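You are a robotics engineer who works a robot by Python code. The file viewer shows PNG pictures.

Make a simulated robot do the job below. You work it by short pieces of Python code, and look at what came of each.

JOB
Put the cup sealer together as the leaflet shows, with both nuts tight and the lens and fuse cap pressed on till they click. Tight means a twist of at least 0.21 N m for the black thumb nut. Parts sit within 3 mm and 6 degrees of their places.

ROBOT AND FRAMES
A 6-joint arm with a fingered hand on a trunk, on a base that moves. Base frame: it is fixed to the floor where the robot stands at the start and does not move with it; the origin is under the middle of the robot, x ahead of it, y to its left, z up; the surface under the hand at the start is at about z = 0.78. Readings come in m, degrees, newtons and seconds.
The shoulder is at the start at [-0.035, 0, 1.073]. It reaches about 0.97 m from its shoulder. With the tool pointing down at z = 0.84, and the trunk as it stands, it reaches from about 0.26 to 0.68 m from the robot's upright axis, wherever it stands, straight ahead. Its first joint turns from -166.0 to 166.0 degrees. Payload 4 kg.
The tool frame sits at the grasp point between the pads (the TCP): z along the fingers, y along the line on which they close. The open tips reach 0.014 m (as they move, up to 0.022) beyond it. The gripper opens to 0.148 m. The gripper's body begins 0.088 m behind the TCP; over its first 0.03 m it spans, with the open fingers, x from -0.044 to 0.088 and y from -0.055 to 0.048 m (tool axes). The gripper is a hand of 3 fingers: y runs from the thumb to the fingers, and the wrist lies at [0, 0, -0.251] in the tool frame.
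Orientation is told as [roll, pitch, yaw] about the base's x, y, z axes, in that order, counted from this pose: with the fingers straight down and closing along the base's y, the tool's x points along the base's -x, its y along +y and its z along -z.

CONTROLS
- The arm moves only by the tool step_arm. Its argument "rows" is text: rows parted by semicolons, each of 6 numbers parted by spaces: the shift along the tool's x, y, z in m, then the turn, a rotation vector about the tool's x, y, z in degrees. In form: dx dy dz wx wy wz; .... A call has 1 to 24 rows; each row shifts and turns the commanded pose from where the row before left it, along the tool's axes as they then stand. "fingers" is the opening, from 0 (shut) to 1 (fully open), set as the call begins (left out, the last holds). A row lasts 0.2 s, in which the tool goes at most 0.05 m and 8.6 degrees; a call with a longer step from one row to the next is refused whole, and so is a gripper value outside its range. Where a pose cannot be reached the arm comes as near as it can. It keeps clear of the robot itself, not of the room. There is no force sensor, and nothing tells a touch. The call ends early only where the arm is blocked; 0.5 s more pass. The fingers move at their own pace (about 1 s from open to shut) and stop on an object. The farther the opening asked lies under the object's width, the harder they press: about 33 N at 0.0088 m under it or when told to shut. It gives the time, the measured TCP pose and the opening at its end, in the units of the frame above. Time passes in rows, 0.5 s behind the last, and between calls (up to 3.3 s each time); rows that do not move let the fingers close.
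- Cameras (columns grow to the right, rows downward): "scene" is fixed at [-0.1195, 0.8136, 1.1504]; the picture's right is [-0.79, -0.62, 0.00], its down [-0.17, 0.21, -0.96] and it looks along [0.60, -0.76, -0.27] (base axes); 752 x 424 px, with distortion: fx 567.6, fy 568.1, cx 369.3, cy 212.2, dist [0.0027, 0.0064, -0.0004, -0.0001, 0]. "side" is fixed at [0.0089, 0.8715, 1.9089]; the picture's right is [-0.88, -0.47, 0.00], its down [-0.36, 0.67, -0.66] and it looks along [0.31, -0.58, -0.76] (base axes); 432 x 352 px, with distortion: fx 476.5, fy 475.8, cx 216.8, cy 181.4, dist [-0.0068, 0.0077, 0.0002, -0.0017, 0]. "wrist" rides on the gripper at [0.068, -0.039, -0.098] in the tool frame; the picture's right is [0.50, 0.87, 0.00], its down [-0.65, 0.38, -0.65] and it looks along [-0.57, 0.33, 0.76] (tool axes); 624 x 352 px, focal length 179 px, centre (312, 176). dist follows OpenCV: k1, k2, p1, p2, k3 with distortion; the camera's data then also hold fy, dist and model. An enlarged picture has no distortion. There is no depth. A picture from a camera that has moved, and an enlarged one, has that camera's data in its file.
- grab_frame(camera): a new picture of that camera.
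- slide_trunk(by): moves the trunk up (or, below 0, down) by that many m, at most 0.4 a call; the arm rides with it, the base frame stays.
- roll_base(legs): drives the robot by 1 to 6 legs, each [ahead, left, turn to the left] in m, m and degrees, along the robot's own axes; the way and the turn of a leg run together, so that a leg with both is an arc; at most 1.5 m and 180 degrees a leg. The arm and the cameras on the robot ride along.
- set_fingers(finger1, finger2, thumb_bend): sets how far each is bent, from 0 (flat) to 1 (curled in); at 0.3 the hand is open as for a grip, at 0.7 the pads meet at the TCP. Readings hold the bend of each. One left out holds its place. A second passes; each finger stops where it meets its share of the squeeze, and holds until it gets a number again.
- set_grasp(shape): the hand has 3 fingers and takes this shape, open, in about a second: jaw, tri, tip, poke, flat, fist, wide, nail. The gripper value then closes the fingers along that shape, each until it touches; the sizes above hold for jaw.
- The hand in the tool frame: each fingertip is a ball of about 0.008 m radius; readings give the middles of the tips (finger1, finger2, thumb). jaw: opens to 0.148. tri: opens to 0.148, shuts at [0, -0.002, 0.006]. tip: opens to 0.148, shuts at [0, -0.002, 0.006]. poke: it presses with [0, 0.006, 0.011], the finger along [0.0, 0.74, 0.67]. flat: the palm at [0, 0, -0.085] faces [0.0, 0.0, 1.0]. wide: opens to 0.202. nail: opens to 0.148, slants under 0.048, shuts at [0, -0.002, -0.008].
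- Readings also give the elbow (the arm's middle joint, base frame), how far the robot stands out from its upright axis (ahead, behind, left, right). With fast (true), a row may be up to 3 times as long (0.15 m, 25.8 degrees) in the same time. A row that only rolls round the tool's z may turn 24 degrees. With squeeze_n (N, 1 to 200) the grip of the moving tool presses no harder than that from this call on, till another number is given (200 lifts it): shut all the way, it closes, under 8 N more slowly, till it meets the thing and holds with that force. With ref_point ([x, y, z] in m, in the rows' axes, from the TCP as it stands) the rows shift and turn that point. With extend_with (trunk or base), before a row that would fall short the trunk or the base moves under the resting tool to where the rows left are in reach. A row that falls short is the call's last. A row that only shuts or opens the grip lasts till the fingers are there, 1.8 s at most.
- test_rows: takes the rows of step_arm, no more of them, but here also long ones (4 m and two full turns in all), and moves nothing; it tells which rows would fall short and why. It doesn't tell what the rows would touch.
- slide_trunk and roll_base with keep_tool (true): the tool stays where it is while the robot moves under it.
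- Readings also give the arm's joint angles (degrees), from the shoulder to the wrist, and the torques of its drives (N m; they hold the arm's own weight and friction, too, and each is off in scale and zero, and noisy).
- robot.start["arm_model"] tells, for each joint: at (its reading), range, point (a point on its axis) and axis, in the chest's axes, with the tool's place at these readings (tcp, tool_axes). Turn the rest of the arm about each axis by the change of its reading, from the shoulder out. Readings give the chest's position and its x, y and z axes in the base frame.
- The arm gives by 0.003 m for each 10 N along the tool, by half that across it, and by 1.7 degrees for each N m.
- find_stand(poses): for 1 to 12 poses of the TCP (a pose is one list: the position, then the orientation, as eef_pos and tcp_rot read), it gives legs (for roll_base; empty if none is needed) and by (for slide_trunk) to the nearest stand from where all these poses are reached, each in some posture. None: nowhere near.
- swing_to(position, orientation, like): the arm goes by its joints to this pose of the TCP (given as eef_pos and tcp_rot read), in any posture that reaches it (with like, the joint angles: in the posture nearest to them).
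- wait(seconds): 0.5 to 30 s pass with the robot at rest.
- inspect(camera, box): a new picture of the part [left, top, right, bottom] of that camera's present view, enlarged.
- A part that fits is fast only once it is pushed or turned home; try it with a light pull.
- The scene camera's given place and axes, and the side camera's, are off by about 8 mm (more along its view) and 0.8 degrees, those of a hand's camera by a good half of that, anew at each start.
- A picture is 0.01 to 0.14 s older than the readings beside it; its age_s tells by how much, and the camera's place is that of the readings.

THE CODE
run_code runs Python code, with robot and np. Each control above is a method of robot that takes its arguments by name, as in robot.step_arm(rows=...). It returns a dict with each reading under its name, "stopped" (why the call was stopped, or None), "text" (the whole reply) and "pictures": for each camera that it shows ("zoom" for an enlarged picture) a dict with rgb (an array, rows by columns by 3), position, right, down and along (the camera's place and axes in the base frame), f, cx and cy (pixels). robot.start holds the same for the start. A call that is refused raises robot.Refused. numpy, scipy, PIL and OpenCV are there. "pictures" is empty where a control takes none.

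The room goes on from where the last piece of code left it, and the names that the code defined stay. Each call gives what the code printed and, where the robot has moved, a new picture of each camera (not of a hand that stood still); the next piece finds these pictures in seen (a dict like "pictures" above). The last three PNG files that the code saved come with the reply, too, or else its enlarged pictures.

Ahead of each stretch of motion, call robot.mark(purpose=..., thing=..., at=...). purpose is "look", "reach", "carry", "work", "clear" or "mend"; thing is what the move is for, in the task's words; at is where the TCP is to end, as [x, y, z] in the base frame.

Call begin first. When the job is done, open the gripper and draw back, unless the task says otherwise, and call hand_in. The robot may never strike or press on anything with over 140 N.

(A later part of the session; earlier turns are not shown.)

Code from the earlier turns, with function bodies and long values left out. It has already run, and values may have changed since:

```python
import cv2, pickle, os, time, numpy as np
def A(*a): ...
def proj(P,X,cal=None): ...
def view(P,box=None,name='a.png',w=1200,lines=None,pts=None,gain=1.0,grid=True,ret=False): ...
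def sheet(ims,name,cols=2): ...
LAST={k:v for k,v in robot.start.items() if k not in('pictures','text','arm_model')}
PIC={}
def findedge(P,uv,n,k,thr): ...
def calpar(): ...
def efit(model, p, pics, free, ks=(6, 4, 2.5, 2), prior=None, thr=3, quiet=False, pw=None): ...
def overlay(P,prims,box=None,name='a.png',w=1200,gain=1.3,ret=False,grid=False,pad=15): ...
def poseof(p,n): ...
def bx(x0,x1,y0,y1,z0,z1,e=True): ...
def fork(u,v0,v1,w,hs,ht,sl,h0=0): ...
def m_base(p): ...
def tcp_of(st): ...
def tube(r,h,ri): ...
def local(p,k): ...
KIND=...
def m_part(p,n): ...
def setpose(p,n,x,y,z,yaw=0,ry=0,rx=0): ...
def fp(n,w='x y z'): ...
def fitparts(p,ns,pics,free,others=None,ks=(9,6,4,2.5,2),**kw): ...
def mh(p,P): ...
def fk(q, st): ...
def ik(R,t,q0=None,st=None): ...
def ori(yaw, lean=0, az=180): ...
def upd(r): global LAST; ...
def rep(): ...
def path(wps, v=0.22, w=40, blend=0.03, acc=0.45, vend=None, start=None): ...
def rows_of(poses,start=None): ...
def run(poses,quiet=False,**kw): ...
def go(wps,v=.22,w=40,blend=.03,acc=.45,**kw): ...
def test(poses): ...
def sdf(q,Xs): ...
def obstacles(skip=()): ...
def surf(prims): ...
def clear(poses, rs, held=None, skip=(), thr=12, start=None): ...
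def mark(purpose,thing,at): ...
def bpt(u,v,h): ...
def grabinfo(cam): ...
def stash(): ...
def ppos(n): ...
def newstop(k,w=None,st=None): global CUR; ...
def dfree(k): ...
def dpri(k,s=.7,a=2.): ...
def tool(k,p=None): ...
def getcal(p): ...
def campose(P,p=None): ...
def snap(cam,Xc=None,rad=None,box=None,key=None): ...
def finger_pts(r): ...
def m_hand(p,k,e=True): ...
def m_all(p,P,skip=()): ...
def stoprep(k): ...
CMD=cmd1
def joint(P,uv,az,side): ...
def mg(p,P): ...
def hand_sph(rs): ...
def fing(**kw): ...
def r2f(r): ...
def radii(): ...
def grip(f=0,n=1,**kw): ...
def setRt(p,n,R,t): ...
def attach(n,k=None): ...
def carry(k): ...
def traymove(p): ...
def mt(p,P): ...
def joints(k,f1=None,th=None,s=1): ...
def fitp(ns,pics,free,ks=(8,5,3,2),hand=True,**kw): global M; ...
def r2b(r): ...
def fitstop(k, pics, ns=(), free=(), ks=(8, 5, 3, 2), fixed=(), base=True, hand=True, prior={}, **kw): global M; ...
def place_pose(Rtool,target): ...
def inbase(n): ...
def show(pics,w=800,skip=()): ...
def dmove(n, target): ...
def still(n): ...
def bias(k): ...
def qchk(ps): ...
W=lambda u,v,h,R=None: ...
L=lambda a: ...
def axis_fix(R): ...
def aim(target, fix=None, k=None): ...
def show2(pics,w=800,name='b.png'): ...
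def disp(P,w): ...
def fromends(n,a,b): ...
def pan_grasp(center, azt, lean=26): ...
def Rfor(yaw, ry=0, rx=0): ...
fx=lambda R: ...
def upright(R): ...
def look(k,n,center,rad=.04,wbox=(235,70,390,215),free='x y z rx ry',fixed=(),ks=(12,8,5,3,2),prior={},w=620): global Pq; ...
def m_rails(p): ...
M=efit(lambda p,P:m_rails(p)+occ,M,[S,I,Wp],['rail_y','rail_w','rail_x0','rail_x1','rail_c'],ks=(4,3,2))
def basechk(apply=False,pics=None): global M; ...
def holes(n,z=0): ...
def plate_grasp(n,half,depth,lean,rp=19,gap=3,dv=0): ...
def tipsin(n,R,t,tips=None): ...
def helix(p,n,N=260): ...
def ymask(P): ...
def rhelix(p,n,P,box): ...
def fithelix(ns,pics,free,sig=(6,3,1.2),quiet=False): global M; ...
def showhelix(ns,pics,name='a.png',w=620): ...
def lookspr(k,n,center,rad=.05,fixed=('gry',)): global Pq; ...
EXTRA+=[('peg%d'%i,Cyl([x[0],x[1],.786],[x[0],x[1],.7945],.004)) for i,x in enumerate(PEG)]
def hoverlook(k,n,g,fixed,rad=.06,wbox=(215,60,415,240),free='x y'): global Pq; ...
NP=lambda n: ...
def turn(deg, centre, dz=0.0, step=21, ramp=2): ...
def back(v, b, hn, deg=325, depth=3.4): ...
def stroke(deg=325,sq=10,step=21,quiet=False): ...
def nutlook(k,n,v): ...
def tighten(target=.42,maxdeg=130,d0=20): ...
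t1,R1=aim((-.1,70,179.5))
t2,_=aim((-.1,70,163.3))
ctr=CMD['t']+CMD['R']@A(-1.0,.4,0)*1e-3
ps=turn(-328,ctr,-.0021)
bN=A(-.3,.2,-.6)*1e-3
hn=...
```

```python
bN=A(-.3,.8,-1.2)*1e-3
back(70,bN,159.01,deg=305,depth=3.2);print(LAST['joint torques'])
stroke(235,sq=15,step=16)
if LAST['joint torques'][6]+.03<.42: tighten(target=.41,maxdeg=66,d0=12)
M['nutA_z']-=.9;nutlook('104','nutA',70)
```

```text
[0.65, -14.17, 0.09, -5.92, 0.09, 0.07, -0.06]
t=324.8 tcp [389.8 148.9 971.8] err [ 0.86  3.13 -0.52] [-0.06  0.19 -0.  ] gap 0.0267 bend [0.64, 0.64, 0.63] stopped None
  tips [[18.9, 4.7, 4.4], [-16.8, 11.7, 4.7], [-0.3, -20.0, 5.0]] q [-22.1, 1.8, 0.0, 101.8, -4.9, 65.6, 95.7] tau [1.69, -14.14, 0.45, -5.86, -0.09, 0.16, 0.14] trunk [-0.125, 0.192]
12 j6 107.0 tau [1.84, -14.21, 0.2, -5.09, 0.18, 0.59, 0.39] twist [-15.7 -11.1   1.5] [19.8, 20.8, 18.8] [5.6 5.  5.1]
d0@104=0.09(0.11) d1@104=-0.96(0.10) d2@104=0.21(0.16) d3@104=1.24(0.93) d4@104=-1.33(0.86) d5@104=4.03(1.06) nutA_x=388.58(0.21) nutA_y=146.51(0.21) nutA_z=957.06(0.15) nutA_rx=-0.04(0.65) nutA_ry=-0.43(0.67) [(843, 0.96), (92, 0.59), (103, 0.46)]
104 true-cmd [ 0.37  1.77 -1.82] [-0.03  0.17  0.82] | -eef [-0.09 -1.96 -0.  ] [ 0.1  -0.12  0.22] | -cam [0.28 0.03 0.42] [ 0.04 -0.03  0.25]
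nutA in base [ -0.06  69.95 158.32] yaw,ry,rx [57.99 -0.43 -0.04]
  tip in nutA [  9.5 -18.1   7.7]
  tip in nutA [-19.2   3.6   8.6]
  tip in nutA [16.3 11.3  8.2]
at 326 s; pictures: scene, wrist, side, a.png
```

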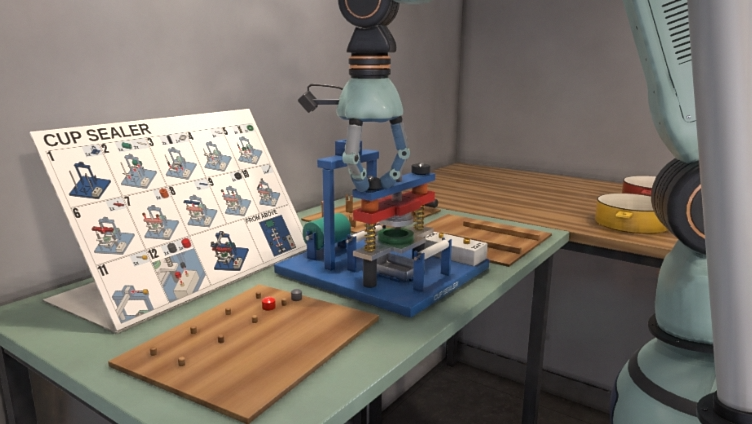

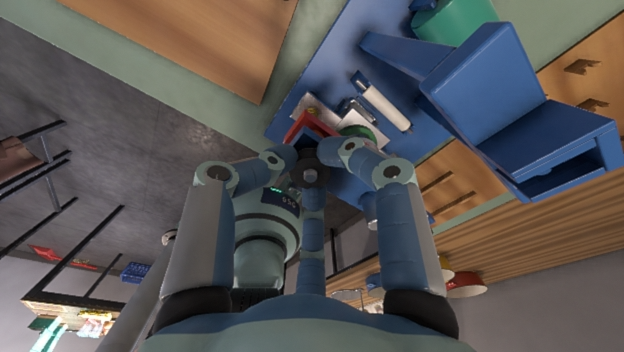

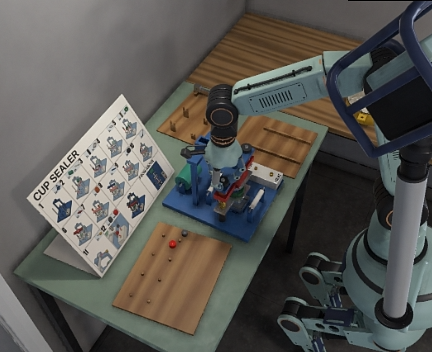

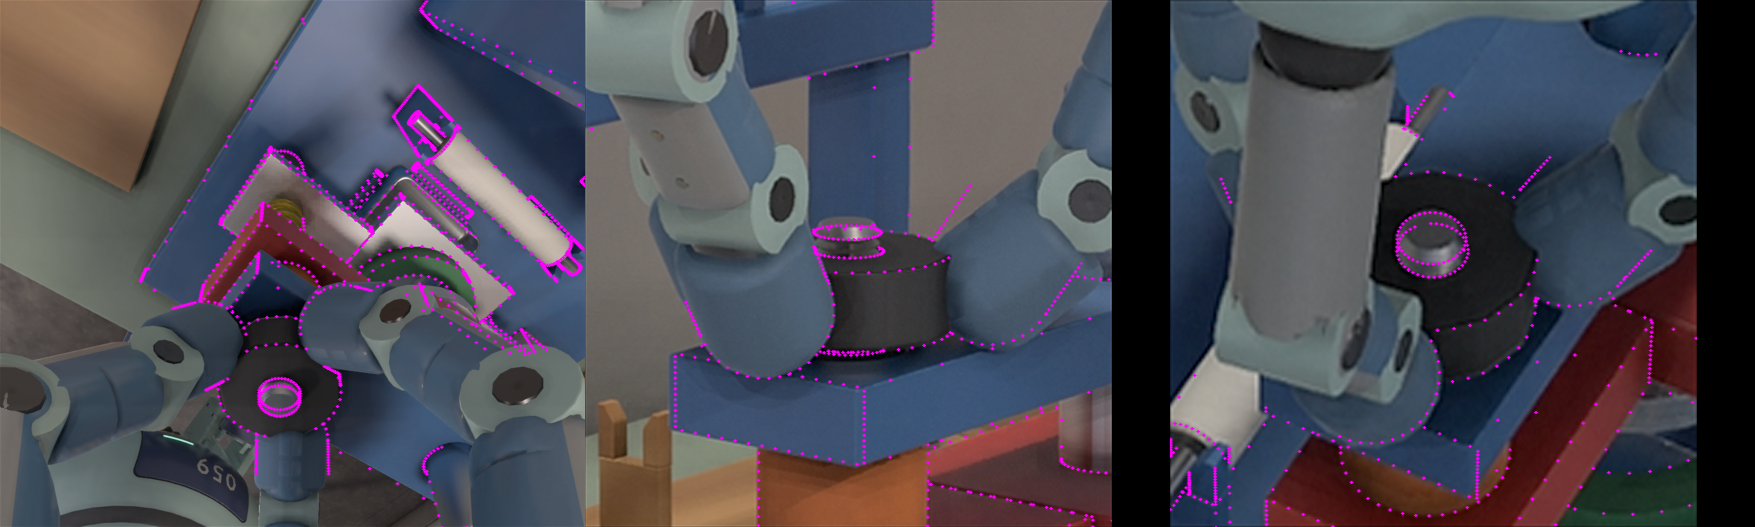

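```python
mark('work','black thumb nut',CMD['t'])
d=tighten(target=.46,maxdeg=30,d0=10);print(d);rep()
```

```text
10 j6 117.0 tau [1.06, -14.83, 0.29, -5.44, 0.27, 0.2, 0.36] twist [-15.7  -9.3   1.5] [19.8, 22.1, 18.8] [5.6 5.  5.1]
20 j6 127.2 tau [1.92, -14.88, 0.24, -4.6, 0.05, 0.61, 0.49] twist [-24.4 -16.4   1.5] [19.4, 20.7, 18.8] [3.7 4.6 5.1]
20
t=326.6 tcp [389.5 149.8 970.3] err [ 0.56  4.03 -2.02] [-0.32 -0.03  0.8 ] gap 0.0268 bend [0.65, 0.64, 0.63] stopped None
  tips [[19.3, 1.9, 3.7], [-14.3, 15.0, 4.6], [0.5, -18.8, 5.1]] q [-22.3, 1.9, 0.0, 101.7, -5.2, 65.6, 127.2] tau [1.92, -14.88, 0.24, -4.6, 0.05, 0.61, 0.49] trunk [-0.125, 0.192]
at 327 s; pictures: scene, wrist, side
```

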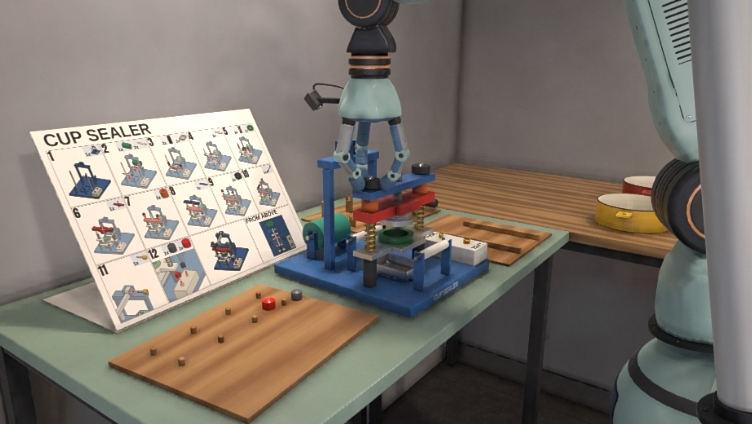

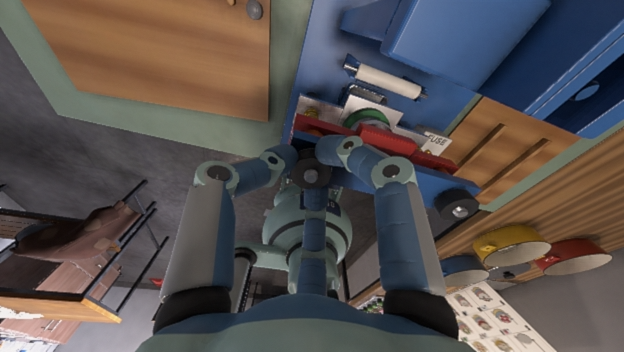

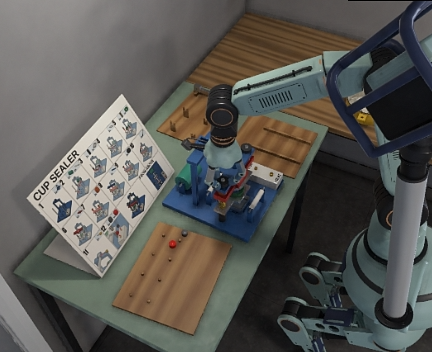

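```python
import re
src=''.join(open(f).read() for f in ['lib.py']+['lib%d.py'%i for i in range(2,8)])
print(re.findall(r'^def (\w+\(.*?\)):',src,flags=re.M))
print({k:round(float(v),2) for k,v in M.items() if k.startswith(('lev','lv','pin','pn','g_','gb','br'))})
print(KIND)
Ps=[snap('scene',box=[235,160,295,215]),snap('scene',box=[85,255,165,325]),snap('scene',box=[140,235,215,310]),snap('scene',box=[200,220,262,290]),snap('scene',box=[248,205,305,270])]
show2(Ps,600)
```

```text
['rpy2R(r)', 'R2rpy(R)', 'Rz(d)', 'Ry(d)', 'Rx(d)', 'orth(R)', 'A(*a)', 'mkpic(z,cam)', 'grab(cam,box)', 'mosaic(cam,box,k=6)', 'campose(P,cal=None)', 'proj(P,X,cal=None)', 'ray(P,uv)', 'onz(P,uv,z)', 'tri(*obs)', "view(P,box=None,name='a.png',w=1200,lines=None,pts=None,gain=1.0,grid=True,ret=False)", 'around(P,X,rad)', 'sheet(ims,name,cols=2)', 'circ(c,r,n=(0,0,1),k=48,a0=0,a1=360)', 'Box(c,h,R=np.eye(3),e=True)', 'Cyl(a,b,r,ends=(1,1),e=True)', 'Ring(c,r,n=(0,0,1))', 'Sph(c,r,e=True)', 'Seg(a,b)', 'xf(prims,R,t,s=1e-3)', 'noedge(pr)', 'cr(a,b)', '_seg(a,b)', '_cir(c,r,n)', 'samples(prims,cp)', 'visible(prims,cp,Xs,sh=0.00012)', 'smooth(P)', 'findedge(P,uv,n,k,thr)', 'getcal(p)', 'calpar()', 'efit(model,p,pics,free,ks=(6,4,2.5,2),prior=None,thr=3,quiet=False,pw=None)', "overlay(P,prims,box=None,name='a.png',w=1200,gain=1.3,ret=False,grid=False,pad=15)", 'poseof(p,n)', 'bx(x0,x1,y0,y1,z0,z1,e=True)', 'fork(u,v0,v1,w,hs,ht,sl,h0=0)', 'm_base(p)', 'tcp_of(st)', 'm_hand(p,st,e=True,key=None)', 'm_hand(p,st,e=True,key=None,tilt=None)', 'tube(r,h,ri)', 'local(p,k)', 'm_part(p,n)', 'setpose(p,n,x,y,z,yaw=0,ry=0,rx=0)', "fp(n,w='x y z')", 'fk(q,st)', 'ik(R,t,q0=None,st=None)', 'ori(yaw,lean=0,az=180)', 'upd(r)', 'rep()', 'path(wps,v=.22,w=40,blend=.03,acc=.45,vend=None,start=None)', 'rows_of(poses,start=None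)', 'run(poses,quiet=False,**kw)', 'go(wps,v=.22,w=40,blend=.03,acc=.45,**kw)', 'test(poses)', 'hand_sph(rs)', 'sdf(q,Xs)', 'obstacles(skip=())', 'surf(prims)', 'clear(poses,rs,held=None,skip=(),thr=12,start=None)', 'mark(purpose,thing,at)', 'bpt(u,v,h)', 'snap(key,cam,Xc,rad)', 'grabinfo(cam)', 'stash()', 'newstop(k,w=None,st=None)', 'dfree(k)', 'dpri(k,s=.7,a=2.)', 'tool(k,p=None)', 'getcal(p)', 'campose(P,p=None)', 'snap(cam,Xc=None,rad=None,box=None,key=None)', 'finger_pts(r)', 'm_hand(p,k,e=True)', 'm_all(p,P,skip=())', 'stoprep(k)', 'hand_sph(rs)', 'fing(**kw)', 'r2b(r)', 'r2f(r)', 'radii()', 'grip(f=0,n=1,**kw)', 'setRt(p,n,R,t)', 'attach(n,k=None)', 'carry(k)', 'helix(p,n,N=260)', 'ymask(P)', 'rhelix(p,n,P,box)', 'fithelix(ns,pics,free,sig=(6,3,1.2),quiet=False)', "showhelix(ns,pics,name='a.png',w=620)", "lookspr(k,n,center,rad=.05,fixed=('gry',))", "hoverlook(k,n,g,fixed,rad=.06,wbox=(215,60,415,240),free='x y')", 'turn(deg,centre,dz=0.,step=21,ramp=2)', 'back(v,b,hn,deg=325,depth=3.4)', 'stroke(deg=325,sq=10,step=21,quiet=False)', 'nutlook(k,n,v)', 'tighten(target=.42,maxdeg=130,d0=20)']
{'lv0': 52.73, 'lv1': 63.36, 'pin_hl': 12.81, 'pin_hr': 7.82, 'pin_l': 30.0, 'pin_r': 2.5, 'lev_a0': 11.58, 'lev_a1': 14.09, 'lev_b': 7.68, 'lev_c0': 11.28, 'lev_c1': 12.03, 'lev_hr': 2.8, 'lev_l0': 136.31, 'lev_l1': 189.64, 'lev_w': 7.35, 'lev_t': 6.08, 'lev_r': 10.67, 'pin_x': 586.0, 'pin_y': -266.87, 'pin_z': 799.92, 'pin_yaw': -1.65, 'pin_ry': 0.0, 'pin_rx': 0.0, 'lev_x': 747.09, 'lev_y': -335.78, 'lev_z': 804.49, 'lev_yaw': -2.07, 'lev_ry': 0.0, 'lev_rx': 0.0}
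{'spA': 'sp', 'spB': 'sp', 'nutA': 'nut', 'nutB': 'nut', 'slA': 'sl', 'slB': 'sl', 'ring': 'ring', 'sprA': 'spr', 'sprB': 'spr', 'lens': 'lens', 'cap': 'cap', 'pan': 'pan', 'gry': 'gry', 'blu': 'blu', 'red': 'red', 'roll': 'roll', 'r1': 'r', 'r2': 'r', 'pin': 'pin', 'lev': 'lev'}
at 327 s; pictures: b.png
```

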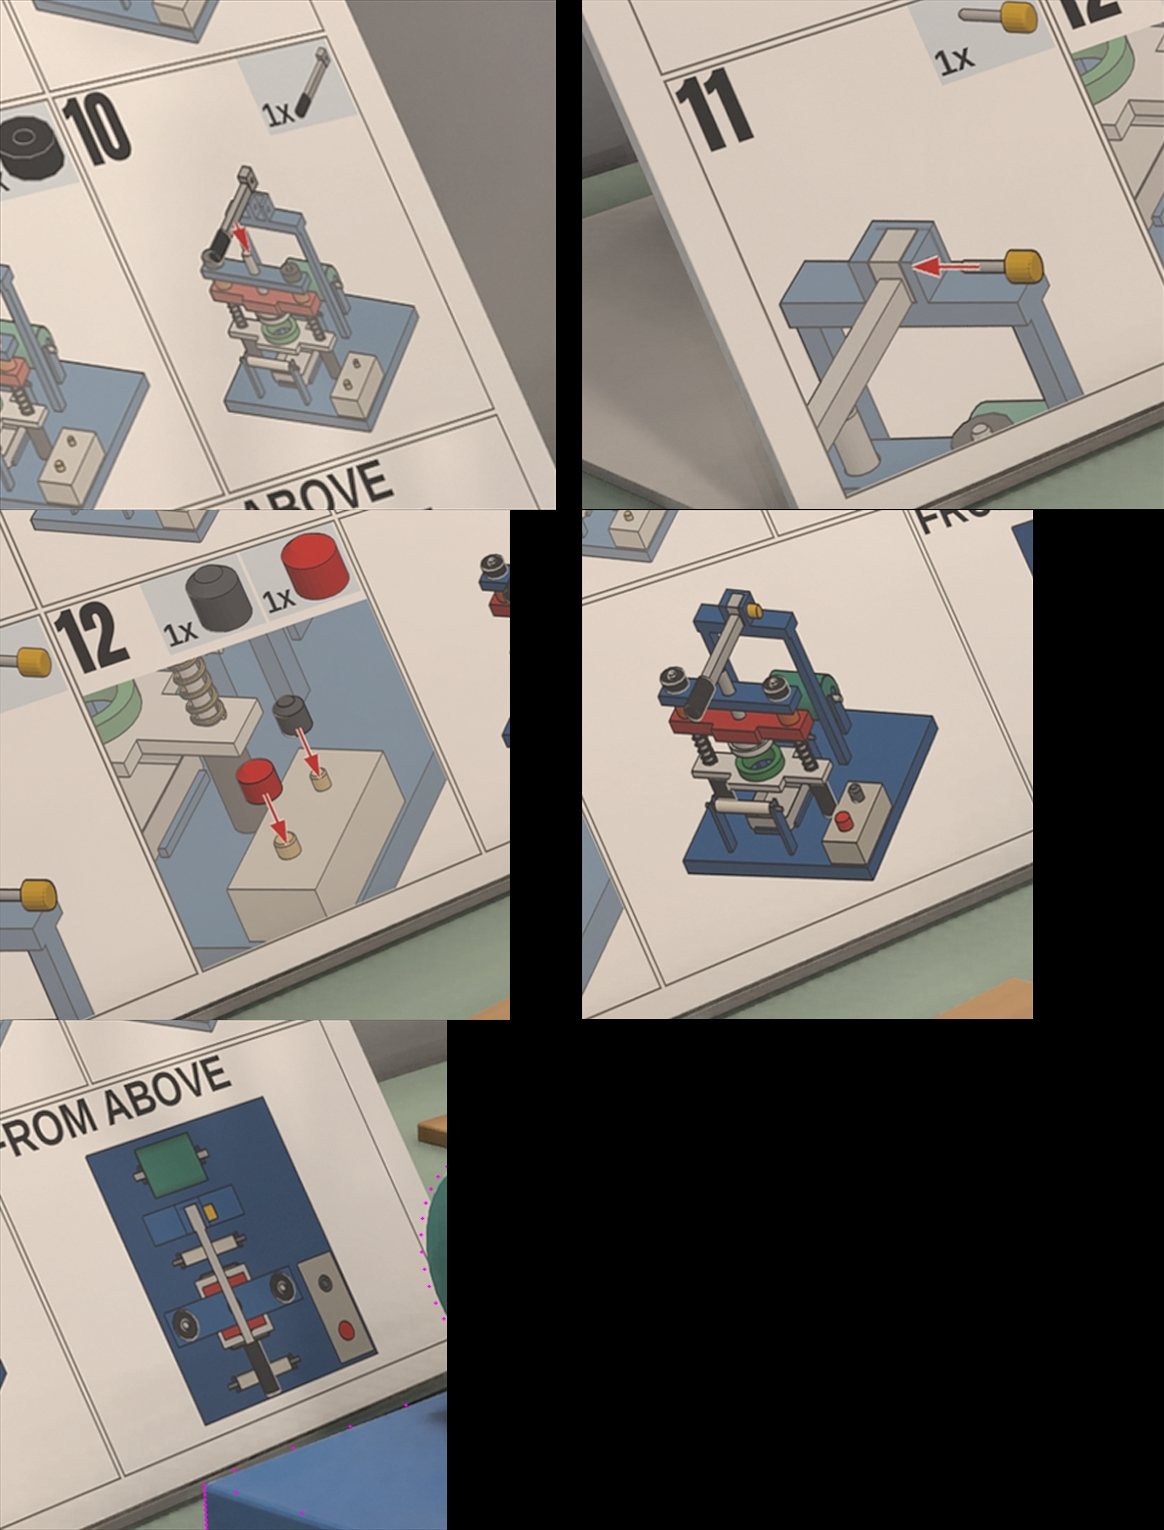

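```python
import glob
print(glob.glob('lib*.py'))
def srcof(name):
    out=None
    for f in ['lib.py']+['lib%d.py'%i for i in range(2,8)]:
        s=open(f).read()
        for m in re.finditer(r'^def %s\(.*?(?=^\S|\Z)'%name,s.replace('\ndef ','\n#\ndef ') ,flags=re.M|re.S): pass
        ls=s.split('\n')
        for i,l in enumerate(ls):
            if l.startswith('def %s('%name):
                j=i+1
                while j<len(ls) and (ls[j].startswith(' ') or ls[j]==''): j+=1
                out='\n'.join(ls[i:j]).rstrip()
    return out
for n in ['local','m_base','m_hand','finger_pts','hand_sph','clear','obstacles']:
    print(srcof(n))
```

```text
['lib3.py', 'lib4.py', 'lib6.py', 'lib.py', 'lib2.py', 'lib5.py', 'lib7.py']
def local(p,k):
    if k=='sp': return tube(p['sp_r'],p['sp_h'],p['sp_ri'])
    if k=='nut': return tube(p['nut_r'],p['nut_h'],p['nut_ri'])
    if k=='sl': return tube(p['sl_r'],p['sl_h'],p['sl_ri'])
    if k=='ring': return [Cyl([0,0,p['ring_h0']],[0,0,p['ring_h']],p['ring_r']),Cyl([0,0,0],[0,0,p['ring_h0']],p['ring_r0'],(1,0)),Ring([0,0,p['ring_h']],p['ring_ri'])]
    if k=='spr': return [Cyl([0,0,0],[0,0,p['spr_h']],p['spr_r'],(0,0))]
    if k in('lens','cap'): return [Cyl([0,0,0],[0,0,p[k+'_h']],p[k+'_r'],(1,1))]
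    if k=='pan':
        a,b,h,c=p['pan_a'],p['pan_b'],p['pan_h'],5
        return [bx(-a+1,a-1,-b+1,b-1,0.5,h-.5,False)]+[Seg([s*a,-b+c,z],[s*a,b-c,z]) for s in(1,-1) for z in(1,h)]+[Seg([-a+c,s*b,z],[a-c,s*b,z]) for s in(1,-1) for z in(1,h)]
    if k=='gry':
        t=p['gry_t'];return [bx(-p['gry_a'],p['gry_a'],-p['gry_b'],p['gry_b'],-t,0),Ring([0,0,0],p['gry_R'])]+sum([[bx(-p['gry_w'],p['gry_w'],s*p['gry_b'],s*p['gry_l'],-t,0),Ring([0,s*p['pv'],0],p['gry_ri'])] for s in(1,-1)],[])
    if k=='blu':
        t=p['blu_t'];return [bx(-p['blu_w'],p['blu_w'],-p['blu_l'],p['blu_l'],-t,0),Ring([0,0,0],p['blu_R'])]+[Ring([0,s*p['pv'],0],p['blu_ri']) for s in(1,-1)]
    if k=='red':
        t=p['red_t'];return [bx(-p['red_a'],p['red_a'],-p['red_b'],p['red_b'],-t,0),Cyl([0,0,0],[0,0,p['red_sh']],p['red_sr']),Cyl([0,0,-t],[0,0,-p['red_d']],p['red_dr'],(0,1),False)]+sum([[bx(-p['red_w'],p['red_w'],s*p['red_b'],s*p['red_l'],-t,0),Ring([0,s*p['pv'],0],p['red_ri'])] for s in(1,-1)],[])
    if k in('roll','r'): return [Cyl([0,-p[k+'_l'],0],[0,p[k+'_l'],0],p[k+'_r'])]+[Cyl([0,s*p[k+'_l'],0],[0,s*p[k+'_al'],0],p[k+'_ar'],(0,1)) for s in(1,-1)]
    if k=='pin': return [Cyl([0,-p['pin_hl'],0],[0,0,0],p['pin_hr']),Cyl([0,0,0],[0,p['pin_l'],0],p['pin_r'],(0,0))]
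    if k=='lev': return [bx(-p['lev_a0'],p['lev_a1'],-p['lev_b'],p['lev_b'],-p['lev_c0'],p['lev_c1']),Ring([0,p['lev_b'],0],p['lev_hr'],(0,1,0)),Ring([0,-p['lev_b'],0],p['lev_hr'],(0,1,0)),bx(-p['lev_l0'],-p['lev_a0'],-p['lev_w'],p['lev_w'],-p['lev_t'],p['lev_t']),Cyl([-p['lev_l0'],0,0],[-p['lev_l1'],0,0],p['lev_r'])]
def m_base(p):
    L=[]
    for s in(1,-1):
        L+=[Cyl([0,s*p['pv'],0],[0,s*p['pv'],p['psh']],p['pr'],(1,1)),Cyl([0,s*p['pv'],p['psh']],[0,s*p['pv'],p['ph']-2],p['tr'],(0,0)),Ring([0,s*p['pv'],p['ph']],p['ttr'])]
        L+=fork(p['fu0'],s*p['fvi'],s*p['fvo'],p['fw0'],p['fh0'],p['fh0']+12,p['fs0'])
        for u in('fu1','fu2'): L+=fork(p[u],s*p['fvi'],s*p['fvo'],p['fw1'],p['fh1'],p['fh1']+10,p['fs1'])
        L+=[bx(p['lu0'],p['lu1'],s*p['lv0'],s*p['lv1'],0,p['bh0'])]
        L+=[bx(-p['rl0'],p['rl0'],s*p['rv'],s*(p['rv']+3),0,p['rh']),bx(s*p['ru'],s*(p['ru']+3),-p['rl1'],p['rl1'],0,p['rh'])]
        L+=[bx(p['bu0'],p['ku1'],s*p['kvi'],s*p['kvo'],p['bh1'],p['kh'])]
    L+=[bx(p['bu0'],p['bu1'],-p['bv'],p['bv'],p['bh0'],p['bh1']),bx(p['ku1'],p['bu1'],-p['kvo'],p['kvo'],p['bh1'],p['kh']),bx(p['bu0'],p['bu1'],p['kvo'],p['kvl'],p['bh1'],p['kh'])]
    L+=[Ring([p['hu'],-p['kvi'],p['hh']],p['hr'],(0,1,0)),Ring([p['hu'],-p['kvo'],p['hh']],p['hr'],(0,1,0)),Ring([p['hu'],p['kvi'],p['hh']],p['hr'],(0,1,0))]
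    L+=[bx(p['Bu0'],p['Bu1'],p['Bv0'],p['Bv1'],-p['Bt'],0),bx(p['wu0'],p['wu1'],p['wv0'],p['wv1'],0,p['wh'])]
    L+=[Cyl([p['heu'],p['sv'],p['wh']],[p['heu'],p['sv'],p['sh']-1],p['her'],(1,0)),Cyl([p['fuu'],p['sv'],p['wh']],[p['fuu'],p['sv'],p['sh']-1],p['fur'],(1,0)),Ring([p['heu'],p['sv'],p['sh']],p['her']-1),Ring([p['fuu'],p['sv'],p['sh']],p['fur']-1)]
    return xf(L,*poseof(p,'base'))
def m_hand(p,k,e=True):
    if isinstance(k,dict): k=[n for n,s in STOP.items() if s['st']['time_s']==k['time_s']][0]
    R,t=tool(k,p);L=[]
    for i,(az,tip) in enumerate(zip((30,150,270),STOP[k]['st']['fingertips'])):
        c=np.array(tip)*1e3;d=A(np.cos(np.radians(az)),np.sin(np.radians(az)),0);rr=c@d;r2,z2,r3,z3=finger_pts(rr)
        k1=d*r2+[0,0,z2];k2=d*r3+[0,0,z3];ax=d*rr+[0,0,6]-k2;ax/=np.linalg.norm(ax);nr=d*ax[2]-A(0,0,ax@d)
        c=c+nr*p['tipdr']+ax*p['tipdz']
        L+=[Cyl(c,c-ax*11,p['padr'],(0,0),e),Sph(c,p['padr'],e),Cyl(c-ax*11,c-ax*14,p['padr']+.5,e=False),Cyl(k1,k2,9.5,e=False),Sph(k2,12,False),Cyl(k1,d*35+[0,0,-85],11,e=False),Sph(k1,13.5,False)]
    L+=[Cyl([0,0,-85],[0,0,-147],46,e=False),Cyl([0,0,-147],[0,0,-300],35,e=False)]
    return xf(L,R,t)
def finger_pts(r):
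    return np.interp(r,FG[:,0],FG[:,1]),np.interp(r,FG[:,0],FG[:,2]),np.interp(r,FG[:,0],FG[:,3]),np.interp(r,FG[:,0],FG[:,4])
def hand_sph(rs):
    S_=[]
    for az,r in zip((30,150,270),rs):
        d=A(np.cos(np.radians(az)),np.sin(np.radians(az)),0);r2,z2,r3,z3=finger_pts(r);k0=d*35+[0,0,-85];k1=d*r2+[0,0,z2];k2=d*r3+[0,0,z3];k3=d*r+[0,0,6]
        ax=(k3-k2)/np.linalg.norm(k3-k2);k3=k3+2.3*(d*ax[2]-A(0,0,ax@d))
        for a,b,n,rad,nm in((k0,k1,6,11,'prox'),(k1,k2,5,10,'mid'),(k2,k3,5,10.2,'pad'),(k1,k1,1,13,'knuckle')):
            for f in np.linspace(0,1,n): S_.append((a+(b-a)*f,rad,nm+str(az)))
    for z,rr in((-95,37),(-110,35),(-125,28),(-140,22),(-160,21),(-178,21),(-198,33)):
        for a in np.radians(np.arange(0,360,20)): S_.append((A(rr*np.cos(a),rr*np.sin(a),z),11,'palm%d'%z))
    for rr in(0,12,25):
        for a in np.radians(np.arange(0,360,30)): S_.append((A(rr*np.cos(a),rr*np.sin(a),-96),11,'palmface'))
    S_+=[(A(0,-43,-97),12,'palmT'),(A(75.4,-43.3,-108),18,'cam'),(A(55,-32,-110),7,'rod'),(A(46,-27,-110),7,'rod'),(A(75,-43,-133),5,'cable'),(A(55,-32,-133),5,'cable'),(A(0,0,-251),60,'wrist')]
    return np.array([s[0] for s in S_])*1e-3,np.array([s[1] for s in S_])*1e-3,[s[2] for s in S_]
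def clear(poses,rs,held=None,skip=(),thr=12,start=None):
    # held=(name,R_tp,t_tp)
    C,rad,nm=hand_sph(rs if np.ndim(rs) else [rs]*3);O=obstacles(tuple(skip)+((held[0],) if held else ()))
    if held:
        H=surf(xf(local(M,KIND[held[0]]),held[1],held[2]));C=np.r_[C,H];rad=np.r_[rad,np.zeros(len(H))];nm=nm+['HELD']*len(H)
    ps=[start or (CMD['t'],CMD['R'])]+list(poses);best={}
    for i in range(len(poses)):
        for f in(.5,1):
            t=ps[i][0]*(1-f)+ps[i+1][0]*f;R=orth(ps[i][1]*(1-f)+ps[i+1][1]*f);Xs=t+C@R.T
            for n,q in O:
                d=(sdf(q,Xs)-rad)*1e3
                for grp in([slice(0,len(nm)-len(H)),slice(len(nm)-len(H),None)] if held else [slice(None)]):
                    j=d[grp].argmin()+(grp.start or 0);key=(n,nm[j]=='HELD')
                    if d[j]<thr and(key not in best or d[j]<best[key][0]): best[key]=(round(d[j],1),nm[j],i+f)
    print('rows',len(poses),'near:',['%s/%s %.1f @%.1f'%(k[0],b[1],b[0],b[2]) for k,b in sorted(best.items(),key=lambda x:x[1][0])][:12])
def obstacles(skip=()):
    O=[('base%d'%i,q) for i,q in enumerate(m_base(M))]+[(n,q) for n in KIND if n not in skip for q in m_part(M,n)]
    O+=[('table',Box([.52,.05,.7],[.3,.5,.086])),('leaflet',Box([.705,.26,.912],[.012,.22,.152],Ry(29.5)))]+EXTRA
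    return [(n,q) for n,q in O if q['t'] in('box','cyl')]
at 327 s; pictures: none, as the robot has not moved
```

```python
for n in ['path','run','go','ik','ori','newstop','tool','snap','fing','grip','r2b','r2f','attach','carry']:
    print(srcof(n))
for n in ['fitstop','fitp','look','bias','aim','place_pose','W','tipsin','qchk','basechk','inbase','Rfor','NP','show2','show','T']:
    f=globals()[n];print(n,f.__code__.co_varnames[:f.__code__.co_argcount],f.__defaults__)
```

```text
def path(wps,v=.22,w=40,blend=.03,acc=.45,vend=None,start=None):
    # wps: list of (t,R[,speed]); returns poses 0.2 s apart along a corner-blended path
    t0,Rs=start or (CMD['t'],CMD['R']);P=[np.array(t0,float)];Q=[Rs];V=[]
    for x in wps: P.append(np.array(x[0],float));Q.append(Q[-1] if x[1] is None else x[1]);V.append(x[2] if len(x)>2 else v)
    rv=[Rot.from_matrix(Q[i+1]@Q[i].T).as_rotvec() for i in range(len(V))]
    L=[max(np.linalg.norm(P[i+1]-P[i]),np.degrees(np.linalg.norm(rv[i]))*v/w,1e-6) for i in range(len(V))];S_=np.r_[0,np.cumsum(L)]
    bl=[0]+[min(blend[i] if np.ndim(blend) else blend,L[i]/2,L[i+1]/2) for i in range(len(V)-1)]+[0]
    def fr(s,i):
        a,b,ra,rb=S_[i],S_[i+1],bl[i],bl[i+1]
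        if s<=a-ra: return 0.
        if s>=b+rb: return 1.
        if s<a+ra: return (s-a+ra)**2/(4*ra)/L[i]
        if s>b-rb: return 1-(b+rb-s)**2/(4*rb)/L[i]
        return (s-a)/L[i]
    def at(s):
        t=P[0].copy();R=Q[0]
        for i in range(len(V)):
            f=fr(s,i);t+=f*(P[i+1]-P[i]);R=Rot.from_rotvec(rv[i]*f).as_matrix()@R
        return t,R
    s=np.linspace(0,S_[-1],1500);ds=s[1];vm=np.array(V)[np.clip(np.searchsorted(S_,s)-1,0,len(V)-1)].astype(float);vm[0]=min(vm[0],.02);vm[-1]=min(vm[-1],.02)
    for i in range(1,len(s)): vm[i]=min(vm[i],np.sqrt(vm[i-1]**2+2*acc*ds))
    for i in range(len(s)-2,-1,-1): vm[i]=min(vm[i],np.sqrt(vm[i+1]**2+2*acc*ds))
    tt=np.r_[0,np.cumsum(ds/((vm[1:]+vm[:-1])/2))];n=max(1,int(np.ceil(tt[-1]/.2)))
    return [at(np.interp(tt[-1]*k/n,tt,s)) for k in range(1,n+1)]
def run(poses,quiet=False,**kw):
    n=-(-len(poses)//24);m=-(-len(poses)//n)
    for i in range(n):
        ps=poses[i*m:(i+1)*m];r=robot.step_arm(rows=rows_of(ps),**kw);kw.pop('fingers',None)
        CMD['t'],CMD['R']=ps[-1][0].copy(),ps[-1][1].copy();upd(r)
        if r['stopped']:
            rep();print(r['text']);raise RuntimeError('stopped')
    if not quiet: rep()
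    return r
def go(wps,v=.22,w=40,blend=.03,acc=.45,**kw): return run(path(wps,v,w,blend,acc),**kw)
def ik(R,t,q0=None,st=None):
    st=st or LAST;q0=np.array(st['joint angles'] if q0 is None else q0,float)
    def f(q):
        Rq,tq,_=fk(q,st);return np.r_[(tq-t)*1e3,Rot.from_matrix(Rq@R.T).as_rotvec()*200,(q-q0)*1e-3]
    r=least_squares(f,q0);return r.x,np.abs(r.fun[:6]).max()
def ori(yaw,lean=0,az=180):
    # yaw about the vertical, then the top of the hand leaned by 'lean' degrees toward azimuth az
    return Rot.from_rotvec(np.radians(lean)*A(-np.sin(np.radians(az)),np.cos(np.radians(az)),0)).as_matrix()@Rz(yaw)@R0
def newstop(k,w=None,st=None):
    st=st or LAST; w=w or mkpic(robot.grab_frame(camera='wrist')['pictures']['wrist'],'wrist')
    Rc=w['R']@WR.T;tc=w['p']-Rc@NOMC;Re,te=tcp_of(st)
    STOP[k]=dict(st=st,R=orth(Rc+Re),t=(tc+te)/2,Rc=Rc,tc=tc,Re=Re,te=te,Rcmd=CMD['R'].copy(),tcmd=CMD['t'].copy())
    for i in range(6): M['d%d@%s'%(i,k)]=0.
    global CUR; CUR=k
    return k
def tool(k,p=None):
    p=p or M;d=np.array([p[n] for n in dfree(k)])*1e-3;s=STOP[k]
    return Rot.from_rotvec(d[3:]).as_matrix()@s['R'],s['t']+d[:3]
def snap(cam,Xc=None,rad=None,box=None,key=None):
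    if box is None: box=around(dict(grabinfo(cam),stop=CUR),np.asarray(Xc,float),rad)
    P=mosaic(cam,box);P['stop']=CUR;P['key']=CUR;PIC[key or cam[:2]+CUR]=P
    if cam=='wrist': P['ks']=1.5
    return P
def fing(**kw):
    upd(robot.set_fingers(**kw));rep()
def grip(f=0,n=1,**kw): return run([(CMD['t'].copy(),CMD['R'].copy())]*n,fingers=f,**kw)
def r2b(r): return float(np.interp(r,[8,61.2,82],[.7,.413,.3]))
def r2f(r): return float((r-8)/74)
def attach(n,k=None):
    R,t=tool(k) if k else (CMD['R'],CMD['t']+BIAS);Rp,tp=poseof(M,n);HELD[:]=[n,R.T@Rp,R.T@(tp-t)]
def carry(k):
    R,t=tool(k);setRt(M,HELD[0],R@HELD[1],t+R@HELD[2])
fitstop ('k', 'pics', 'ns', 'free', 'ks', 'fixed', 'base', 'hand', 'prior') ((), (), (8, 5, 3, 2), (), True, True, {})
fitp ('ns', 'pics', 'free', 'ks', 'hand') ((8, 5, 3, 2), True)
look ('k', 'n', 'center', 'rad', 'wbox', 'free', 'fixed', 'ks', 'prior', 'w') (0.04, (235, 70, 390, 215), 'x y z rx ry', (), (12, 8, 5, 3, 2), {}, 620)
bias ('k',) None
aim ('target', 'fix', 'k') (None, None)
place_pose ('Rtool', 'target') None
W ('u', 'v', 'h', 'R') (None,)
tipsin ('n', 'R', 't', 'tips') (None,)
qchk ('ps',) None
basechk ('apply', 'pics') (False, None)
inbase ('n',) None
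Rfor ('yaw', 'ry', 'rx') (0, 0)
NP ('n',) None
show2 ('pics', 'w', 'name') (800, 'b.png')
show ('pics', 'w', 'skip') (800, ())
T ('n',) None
at 327 s; pictures: none, as the robot has not moved
```

```python
newstop('105')
cl=ppos('lev')+A(-.08,0,0)
Ps=[snap('side',cl,.13,key='si105l'),snap('scene',cl,.13,key='sc105l')]
for k in ['wr56','wr57','wr58','wr78']:
    P=PIC[k];print(k,P['rgb'].shape,P['f'],campose(P)[0].round(3),proj(P,[ppos('lev'),ppos('pin')]).round())
ims=[]
for P in Ps+[PIC[k] for k in ['wr56','wr57','wr58','wr78']]:
    try: ims.append(overlay(P,m_part(M,'lev')+m_part(M,'pin'),w=750,ret=True,pad=40))
    except Exception as e: print(e)
sheet(ims,'a.png',2)
print([(n,{k:np.round(v,4) for k,v in q.items() if k in 'abchr'}) for n,q in EXTRA])
```

```text
wr56 (1200, 1620, 3) 1073.4 [ 0.379 -0.221  1.013] [[ 478. 1208.]
 [ 624.  888.]]
wr57 (1200, 1620, 3) 1073.4 [ 0.379 -0.225  0.961] [[ 454. 1350.]
 [ 613. 1037.]]
wr58 (1200, 1620, 3) 1073.4 [ 0.379 -0.225  0.99 ] [[ 475. 1264.]
 [ 628.  946.]]
wr78 (1560, 1620, 3) 1073.4 [0.353 0.151 1.101] [[ 959. 1405.]
 [ 778. 1265.]]
[('rail', {'c': array([ 0.3612, -0.1731,  0.7914]), 'h': array([0.0861, 0.0044, 0.005 ])}), ('rail', {'c': array([ 0.3642, -0.2715,  0.7914]), 'h': array([0.0861, 0.0044, 0.005 ])}), ('peg0', {'a': array([0.5103, 0.2704, 0.786 ]), 'b': array([0.5103, 0.2704, 0.7945]), 'r': np.float64(0.004)}), ('peg1', {'a': array([0.4612, 0.2634, 0.786 ]), 'b': array([0.4612, 0.2634, 0.7945]), 'r': np.float64(0.004)}), ('peg2', {'a': array([0.502 , 0.3354, 0.786 ]), 'b': array([0.502 , 0.3354, 0.7945]), 'r': np.float64(0.004)}), ('peg3', {'a': array([0.4528, 0.3285, 0.786 ]), 'b': array([0.4528, 0.3285, 0.7945]), 'r': np.float64(0.004)}), ('peg4', {'a': array([0.4934, 0.4006, 0.786 ]), 'b': array([0.4934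, 0.4006, 0.7945]), 'r': np.float64(0.004)}), ('peg5', {'a': array([0.4439, 0.394 , 0.786 ]), 'b': array([0.4439, 0.394 , 0.7945]), 'r': np.float64(0.004)}), ('peg6', {'a': array([0.4846, 0.4661, 0.786 ]), 'b': array([0.4846, 0.4661, 0.7945]), 'r': np.float64(0.004)}), ('peg7', {'a': array([0.4349, 0.4593, 0.786 ]), 'b': array([0.4349, 0.4593, 0.7945]), 'r': np.float64(0.004)})]
at 327 s; pictures: a.png
```

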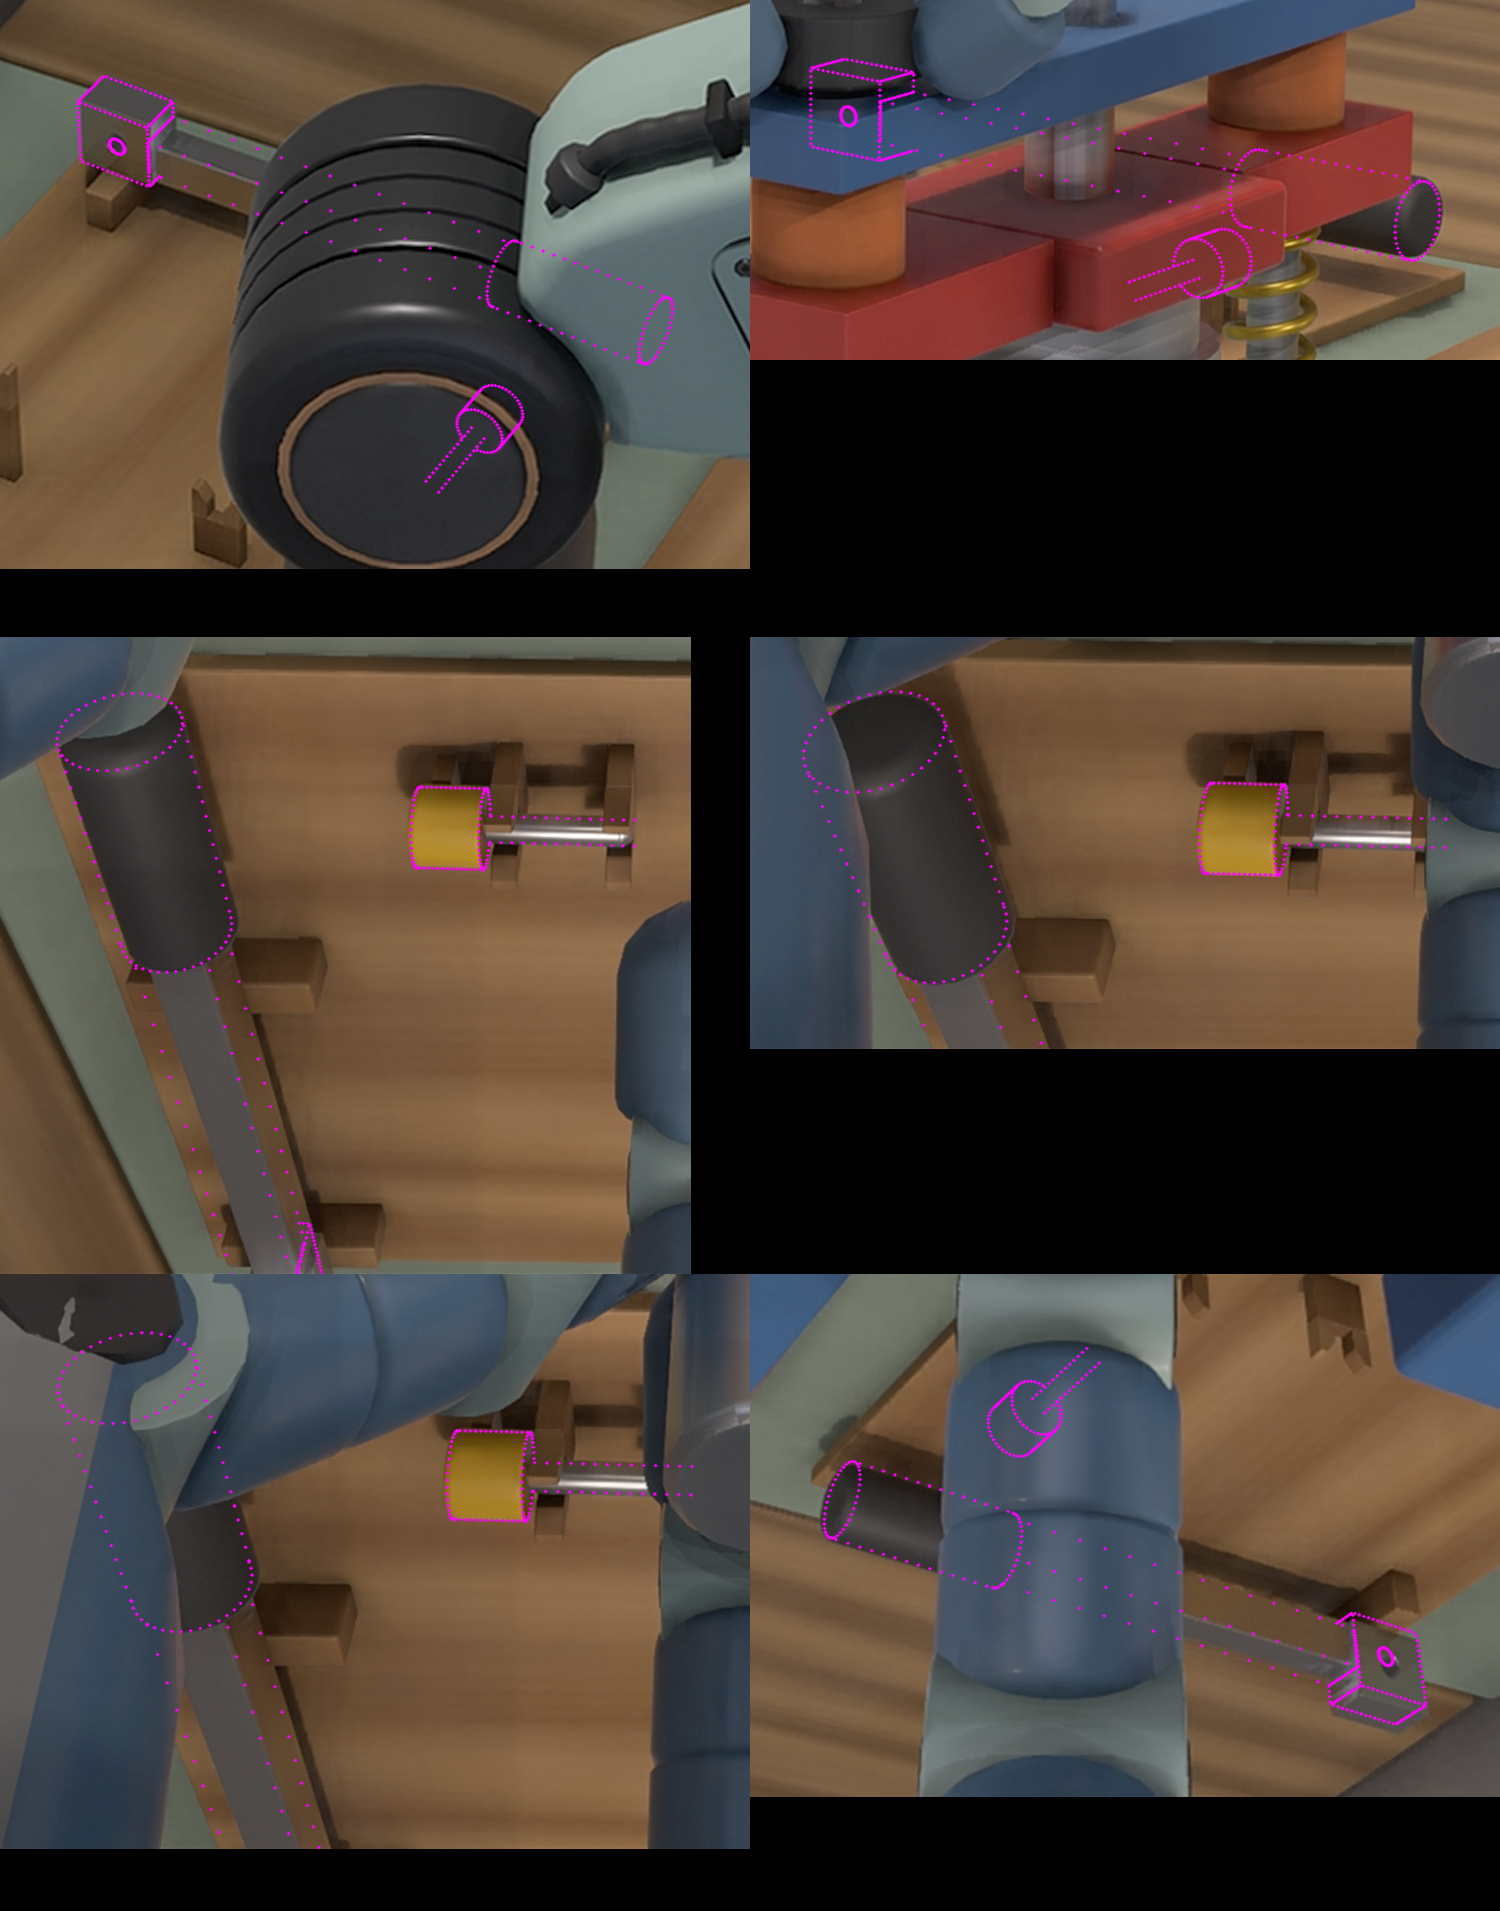

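```python
print(LAST['text'][:1800])
print(robot.start['arm_model'])
for x in (.645,.66,.675):
    t=A(x,-.333,.81)
    print(x,robot.find_stand(poses=[[x,-.333,.81,0,0,0],[.41,.0766,1.01,0,0,0]])['text'][:300])
    for lean in(0,8,12,16,20,24):
        q,e=ik(ori(0,lean,155),t,q0=[-25,40,0,50,0,80,-100]);print('  ',lean,q.round(0),round(e,2))
```

```text
Traceback (most recent call last):
  File "code187", line 1, in <module>
    print(LAST['text'][:1800])
          ~~~~^^^^^^^^
KeyError: 'text'
at 327 s; pictures: none, as the robot has not moved
```

```python
print(LAST)
print(robot.start['arm_model'])
for x in (.645,.66,.675):
    t=A(x,-.333,.81)
    print(x,robot.find_stand(poses=[[x,-.333,.81,0,0,0],[.41,.0766,1.01,0,0,0]])['text'][:300])
    for lean in(0,8,12,16,20,24):
        q,e=ik(ori(0,lean,155),t,q0=[-25,40,0,50,0,80,-100]);print('  ',lean,q.round(0),round(e,2))
```

```text
{'stopped': None, 'time_s': 326.6, 'eef_pos': [0.3895, 0.1498, 0.9703], 'tcp_rot': [0.3, 0.1, 166.8], 'finger_gap': 0.0268, 'shape': 'jaw', 'bend': [0.65, 0.64, 0.63], 'fingertips': [[0.0193, 0.0019, 0.0037], [-0.0143, 0.015, 0.0046], [0.0005, -0.0188, 0.0051]], 'joint angles': [-22.3, 1.9, 0.0, 101.7, -5.2, 65.6, 127.2], 'joint torques': [1.92, -14.88, 0.24, -4.6, 0.05, 0.61, 0.49], 'elbow': [0.0895, 0.0188, 1.3302], "joints allow a turn about the tool's z of": [40.0, -300.0], 'trunk travel left (down, up)': [-0.125, 0.192], 'robot x, y, heading': [0.0013, -0.0032, 0.1], 'stands out': [0.493, 0.317, 0.352, 0.26], 'chest position': [-0.0648, 0.001, 0.9815], 'chest axes': [[0.9786, 0.0, -0.2058], [-0.0001, 1.0, -0.0003], [0.2058, 0.0003, 0.9786]]}
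{'at': [18.93, 6.62, 0.0, 96.17, 3.39, 68.03, -109.95], 'range': [[-164.0, 164.0], [-84.0, 118.0], [0.0, 0.0], [2.0, 147.0], [-164.0, 164.0], [-115.0, 115.0], [-172.0, 172.0]], 'point': [[0.03, 0.0, -0.1675], [0.03, 0.0, 0.0], [0.0423, -0.0042, 0.1116], [0.1066, -0.0263, 0.3675], [0.2165, -0.064, 0.3801], [0.4333, -0.1383, 0.3281], [0.4452, -0.1383, 0.2591]], 'axis': [[0.0, 0.0, -1.0], [0.3244, 0.9459, 0.0], [0.0, 0.0, 0.0], [0.3244, 0.9459, 0.0], [0.9224, -0.3164, -0.2214], [0.3362, 0.94, 0.0576], [0.169, -0.0001, -0.9856]], 'slides': [False, False, False, False, False, False, False], 'tcp': [0.4757, -0.1383, 0.081], 'tool_axes': [[-0.9856, -0.0001, -0.169], [-0.0001, 1.0, -0.0001], [0.169, -0.0001, -0.9856]]}
0.645 legs: [[0.15, -0.075, 0.0]]
by: 0.0
   0 [  27.   67.   -0.   12.    5.   85. -117.] 17.03
   8 [  27.   67.   -0.   12.    6.   82. -117.] 1.71
   12 [  27.   56.   -0.   34.    6.   67. -118.] 0.0
   16 [  27.   51.   -0.   46.    7.   57. -119.] 0.0
   20 [  27.   47.    0.   54.    8.   48. -120.] 0.0
   24 [  27.   45.    0.   61.    9.   40. -121.] 0.0
0.66 legs: [[0.15, -0.075, 0.0]]
by: 0.0
   0 [  27.   67.    0.   12.    5.   83. -116.] 22.99
   8 [  27.   67.   -0.   12.    6.   80. -116.] 7.6
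   12 [  27.   66.    0.   14.    6.   77. -116.] 0.0
   16 [  27.   55.   -0.   37.    6.   61. -118.] 0.0
   20 [  27.   51.   -0.   48.    7.   51. -119.] 0.0
   24 [  27.   47.   -0.   56.    8.   43. -120.] 0.0
0.675 legs: [[0.15, -0.075, 0.0]]
by: 0.0
   0 [  26.   67.    0.   12.    5.   81. -116.] 29.01
   8 [  26.   67.   -0.   12.    5.   78. -116.] 13.57
   12 [  26.   67.    0.   12.    5.   76. -116.] 5.88
   16 [  26.   62.   -0.   24.    6.   68. -116.] 0.0
   20 [  26.   54.    0.   40.    6.   55. -118.] 0.0
   24 [  26.   50.    0.   49.    7.   46. -118.] 0.0
at 327 s; pictures: scene, wrist, side
```

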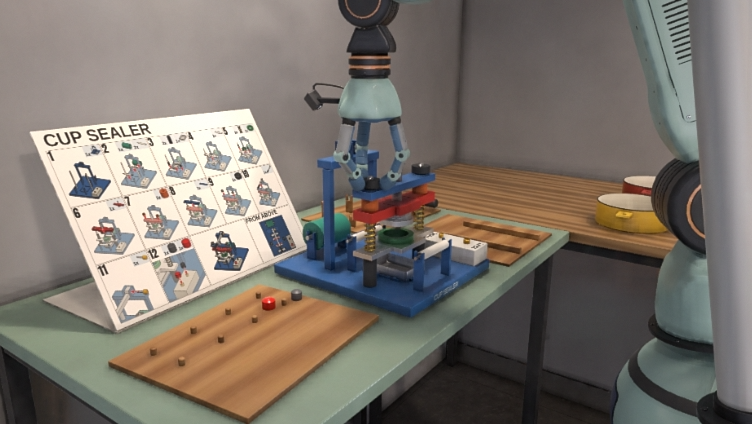

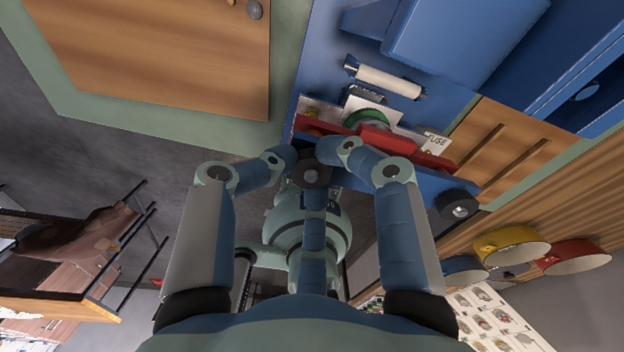

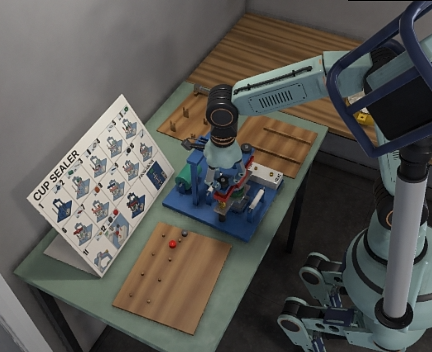

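```python
c=ppos('lev')+A(-.06,0,0);cand=[]
for k,P in PIC.items():
    try:
        cp,R=campose(P);d=(c-cp)@R[:,2]
        uv=proj(P,[ppos('lev'),ppos('lev')+A(-.13,0,0)]);H,W_=P['rgb'].shape[:2]
        if d>0 and (uv>0).all() and (uv<[W_,H]).all(): cand.append((k,round(float(np.linalg.norm(c-cp)),2)))
    except Exception as e: pass
print(cand)
view(PIC['wr56'],[150,720,750,1200],w=1300,gain=1.6)
```

```text
[('sc0', 1.44), ('si0', 1.77), ('w0', 0.53), ('wh0', 0.53), ('w1', 0.3), ('wr2', 0.28), ('wr8', 0.67), ('t1', 1.44), ('sc30', 1.44), ('sc35', 1.44), ('sc36', 1.44), ('sc37', 1.44), ('sc38', 1.44), ('sc59', 1.44), ('sc60', 1.44), ('sc61', 1.44), ('sc62', 1.44), ('wr73', 0.39), ('wr77', 0.39), ('wr78', 0.66), ('sc78', 1.44), ('wr79', 0.66), ('sc79', 1.44), ('wr80', 0.64), ('sc80', 1.44), ('wr81', 0.64), ('sc81', 1.44), ('si105l', 1.77), ('sc105l', 1.44)]
at 327 s; pictures: a.png
```

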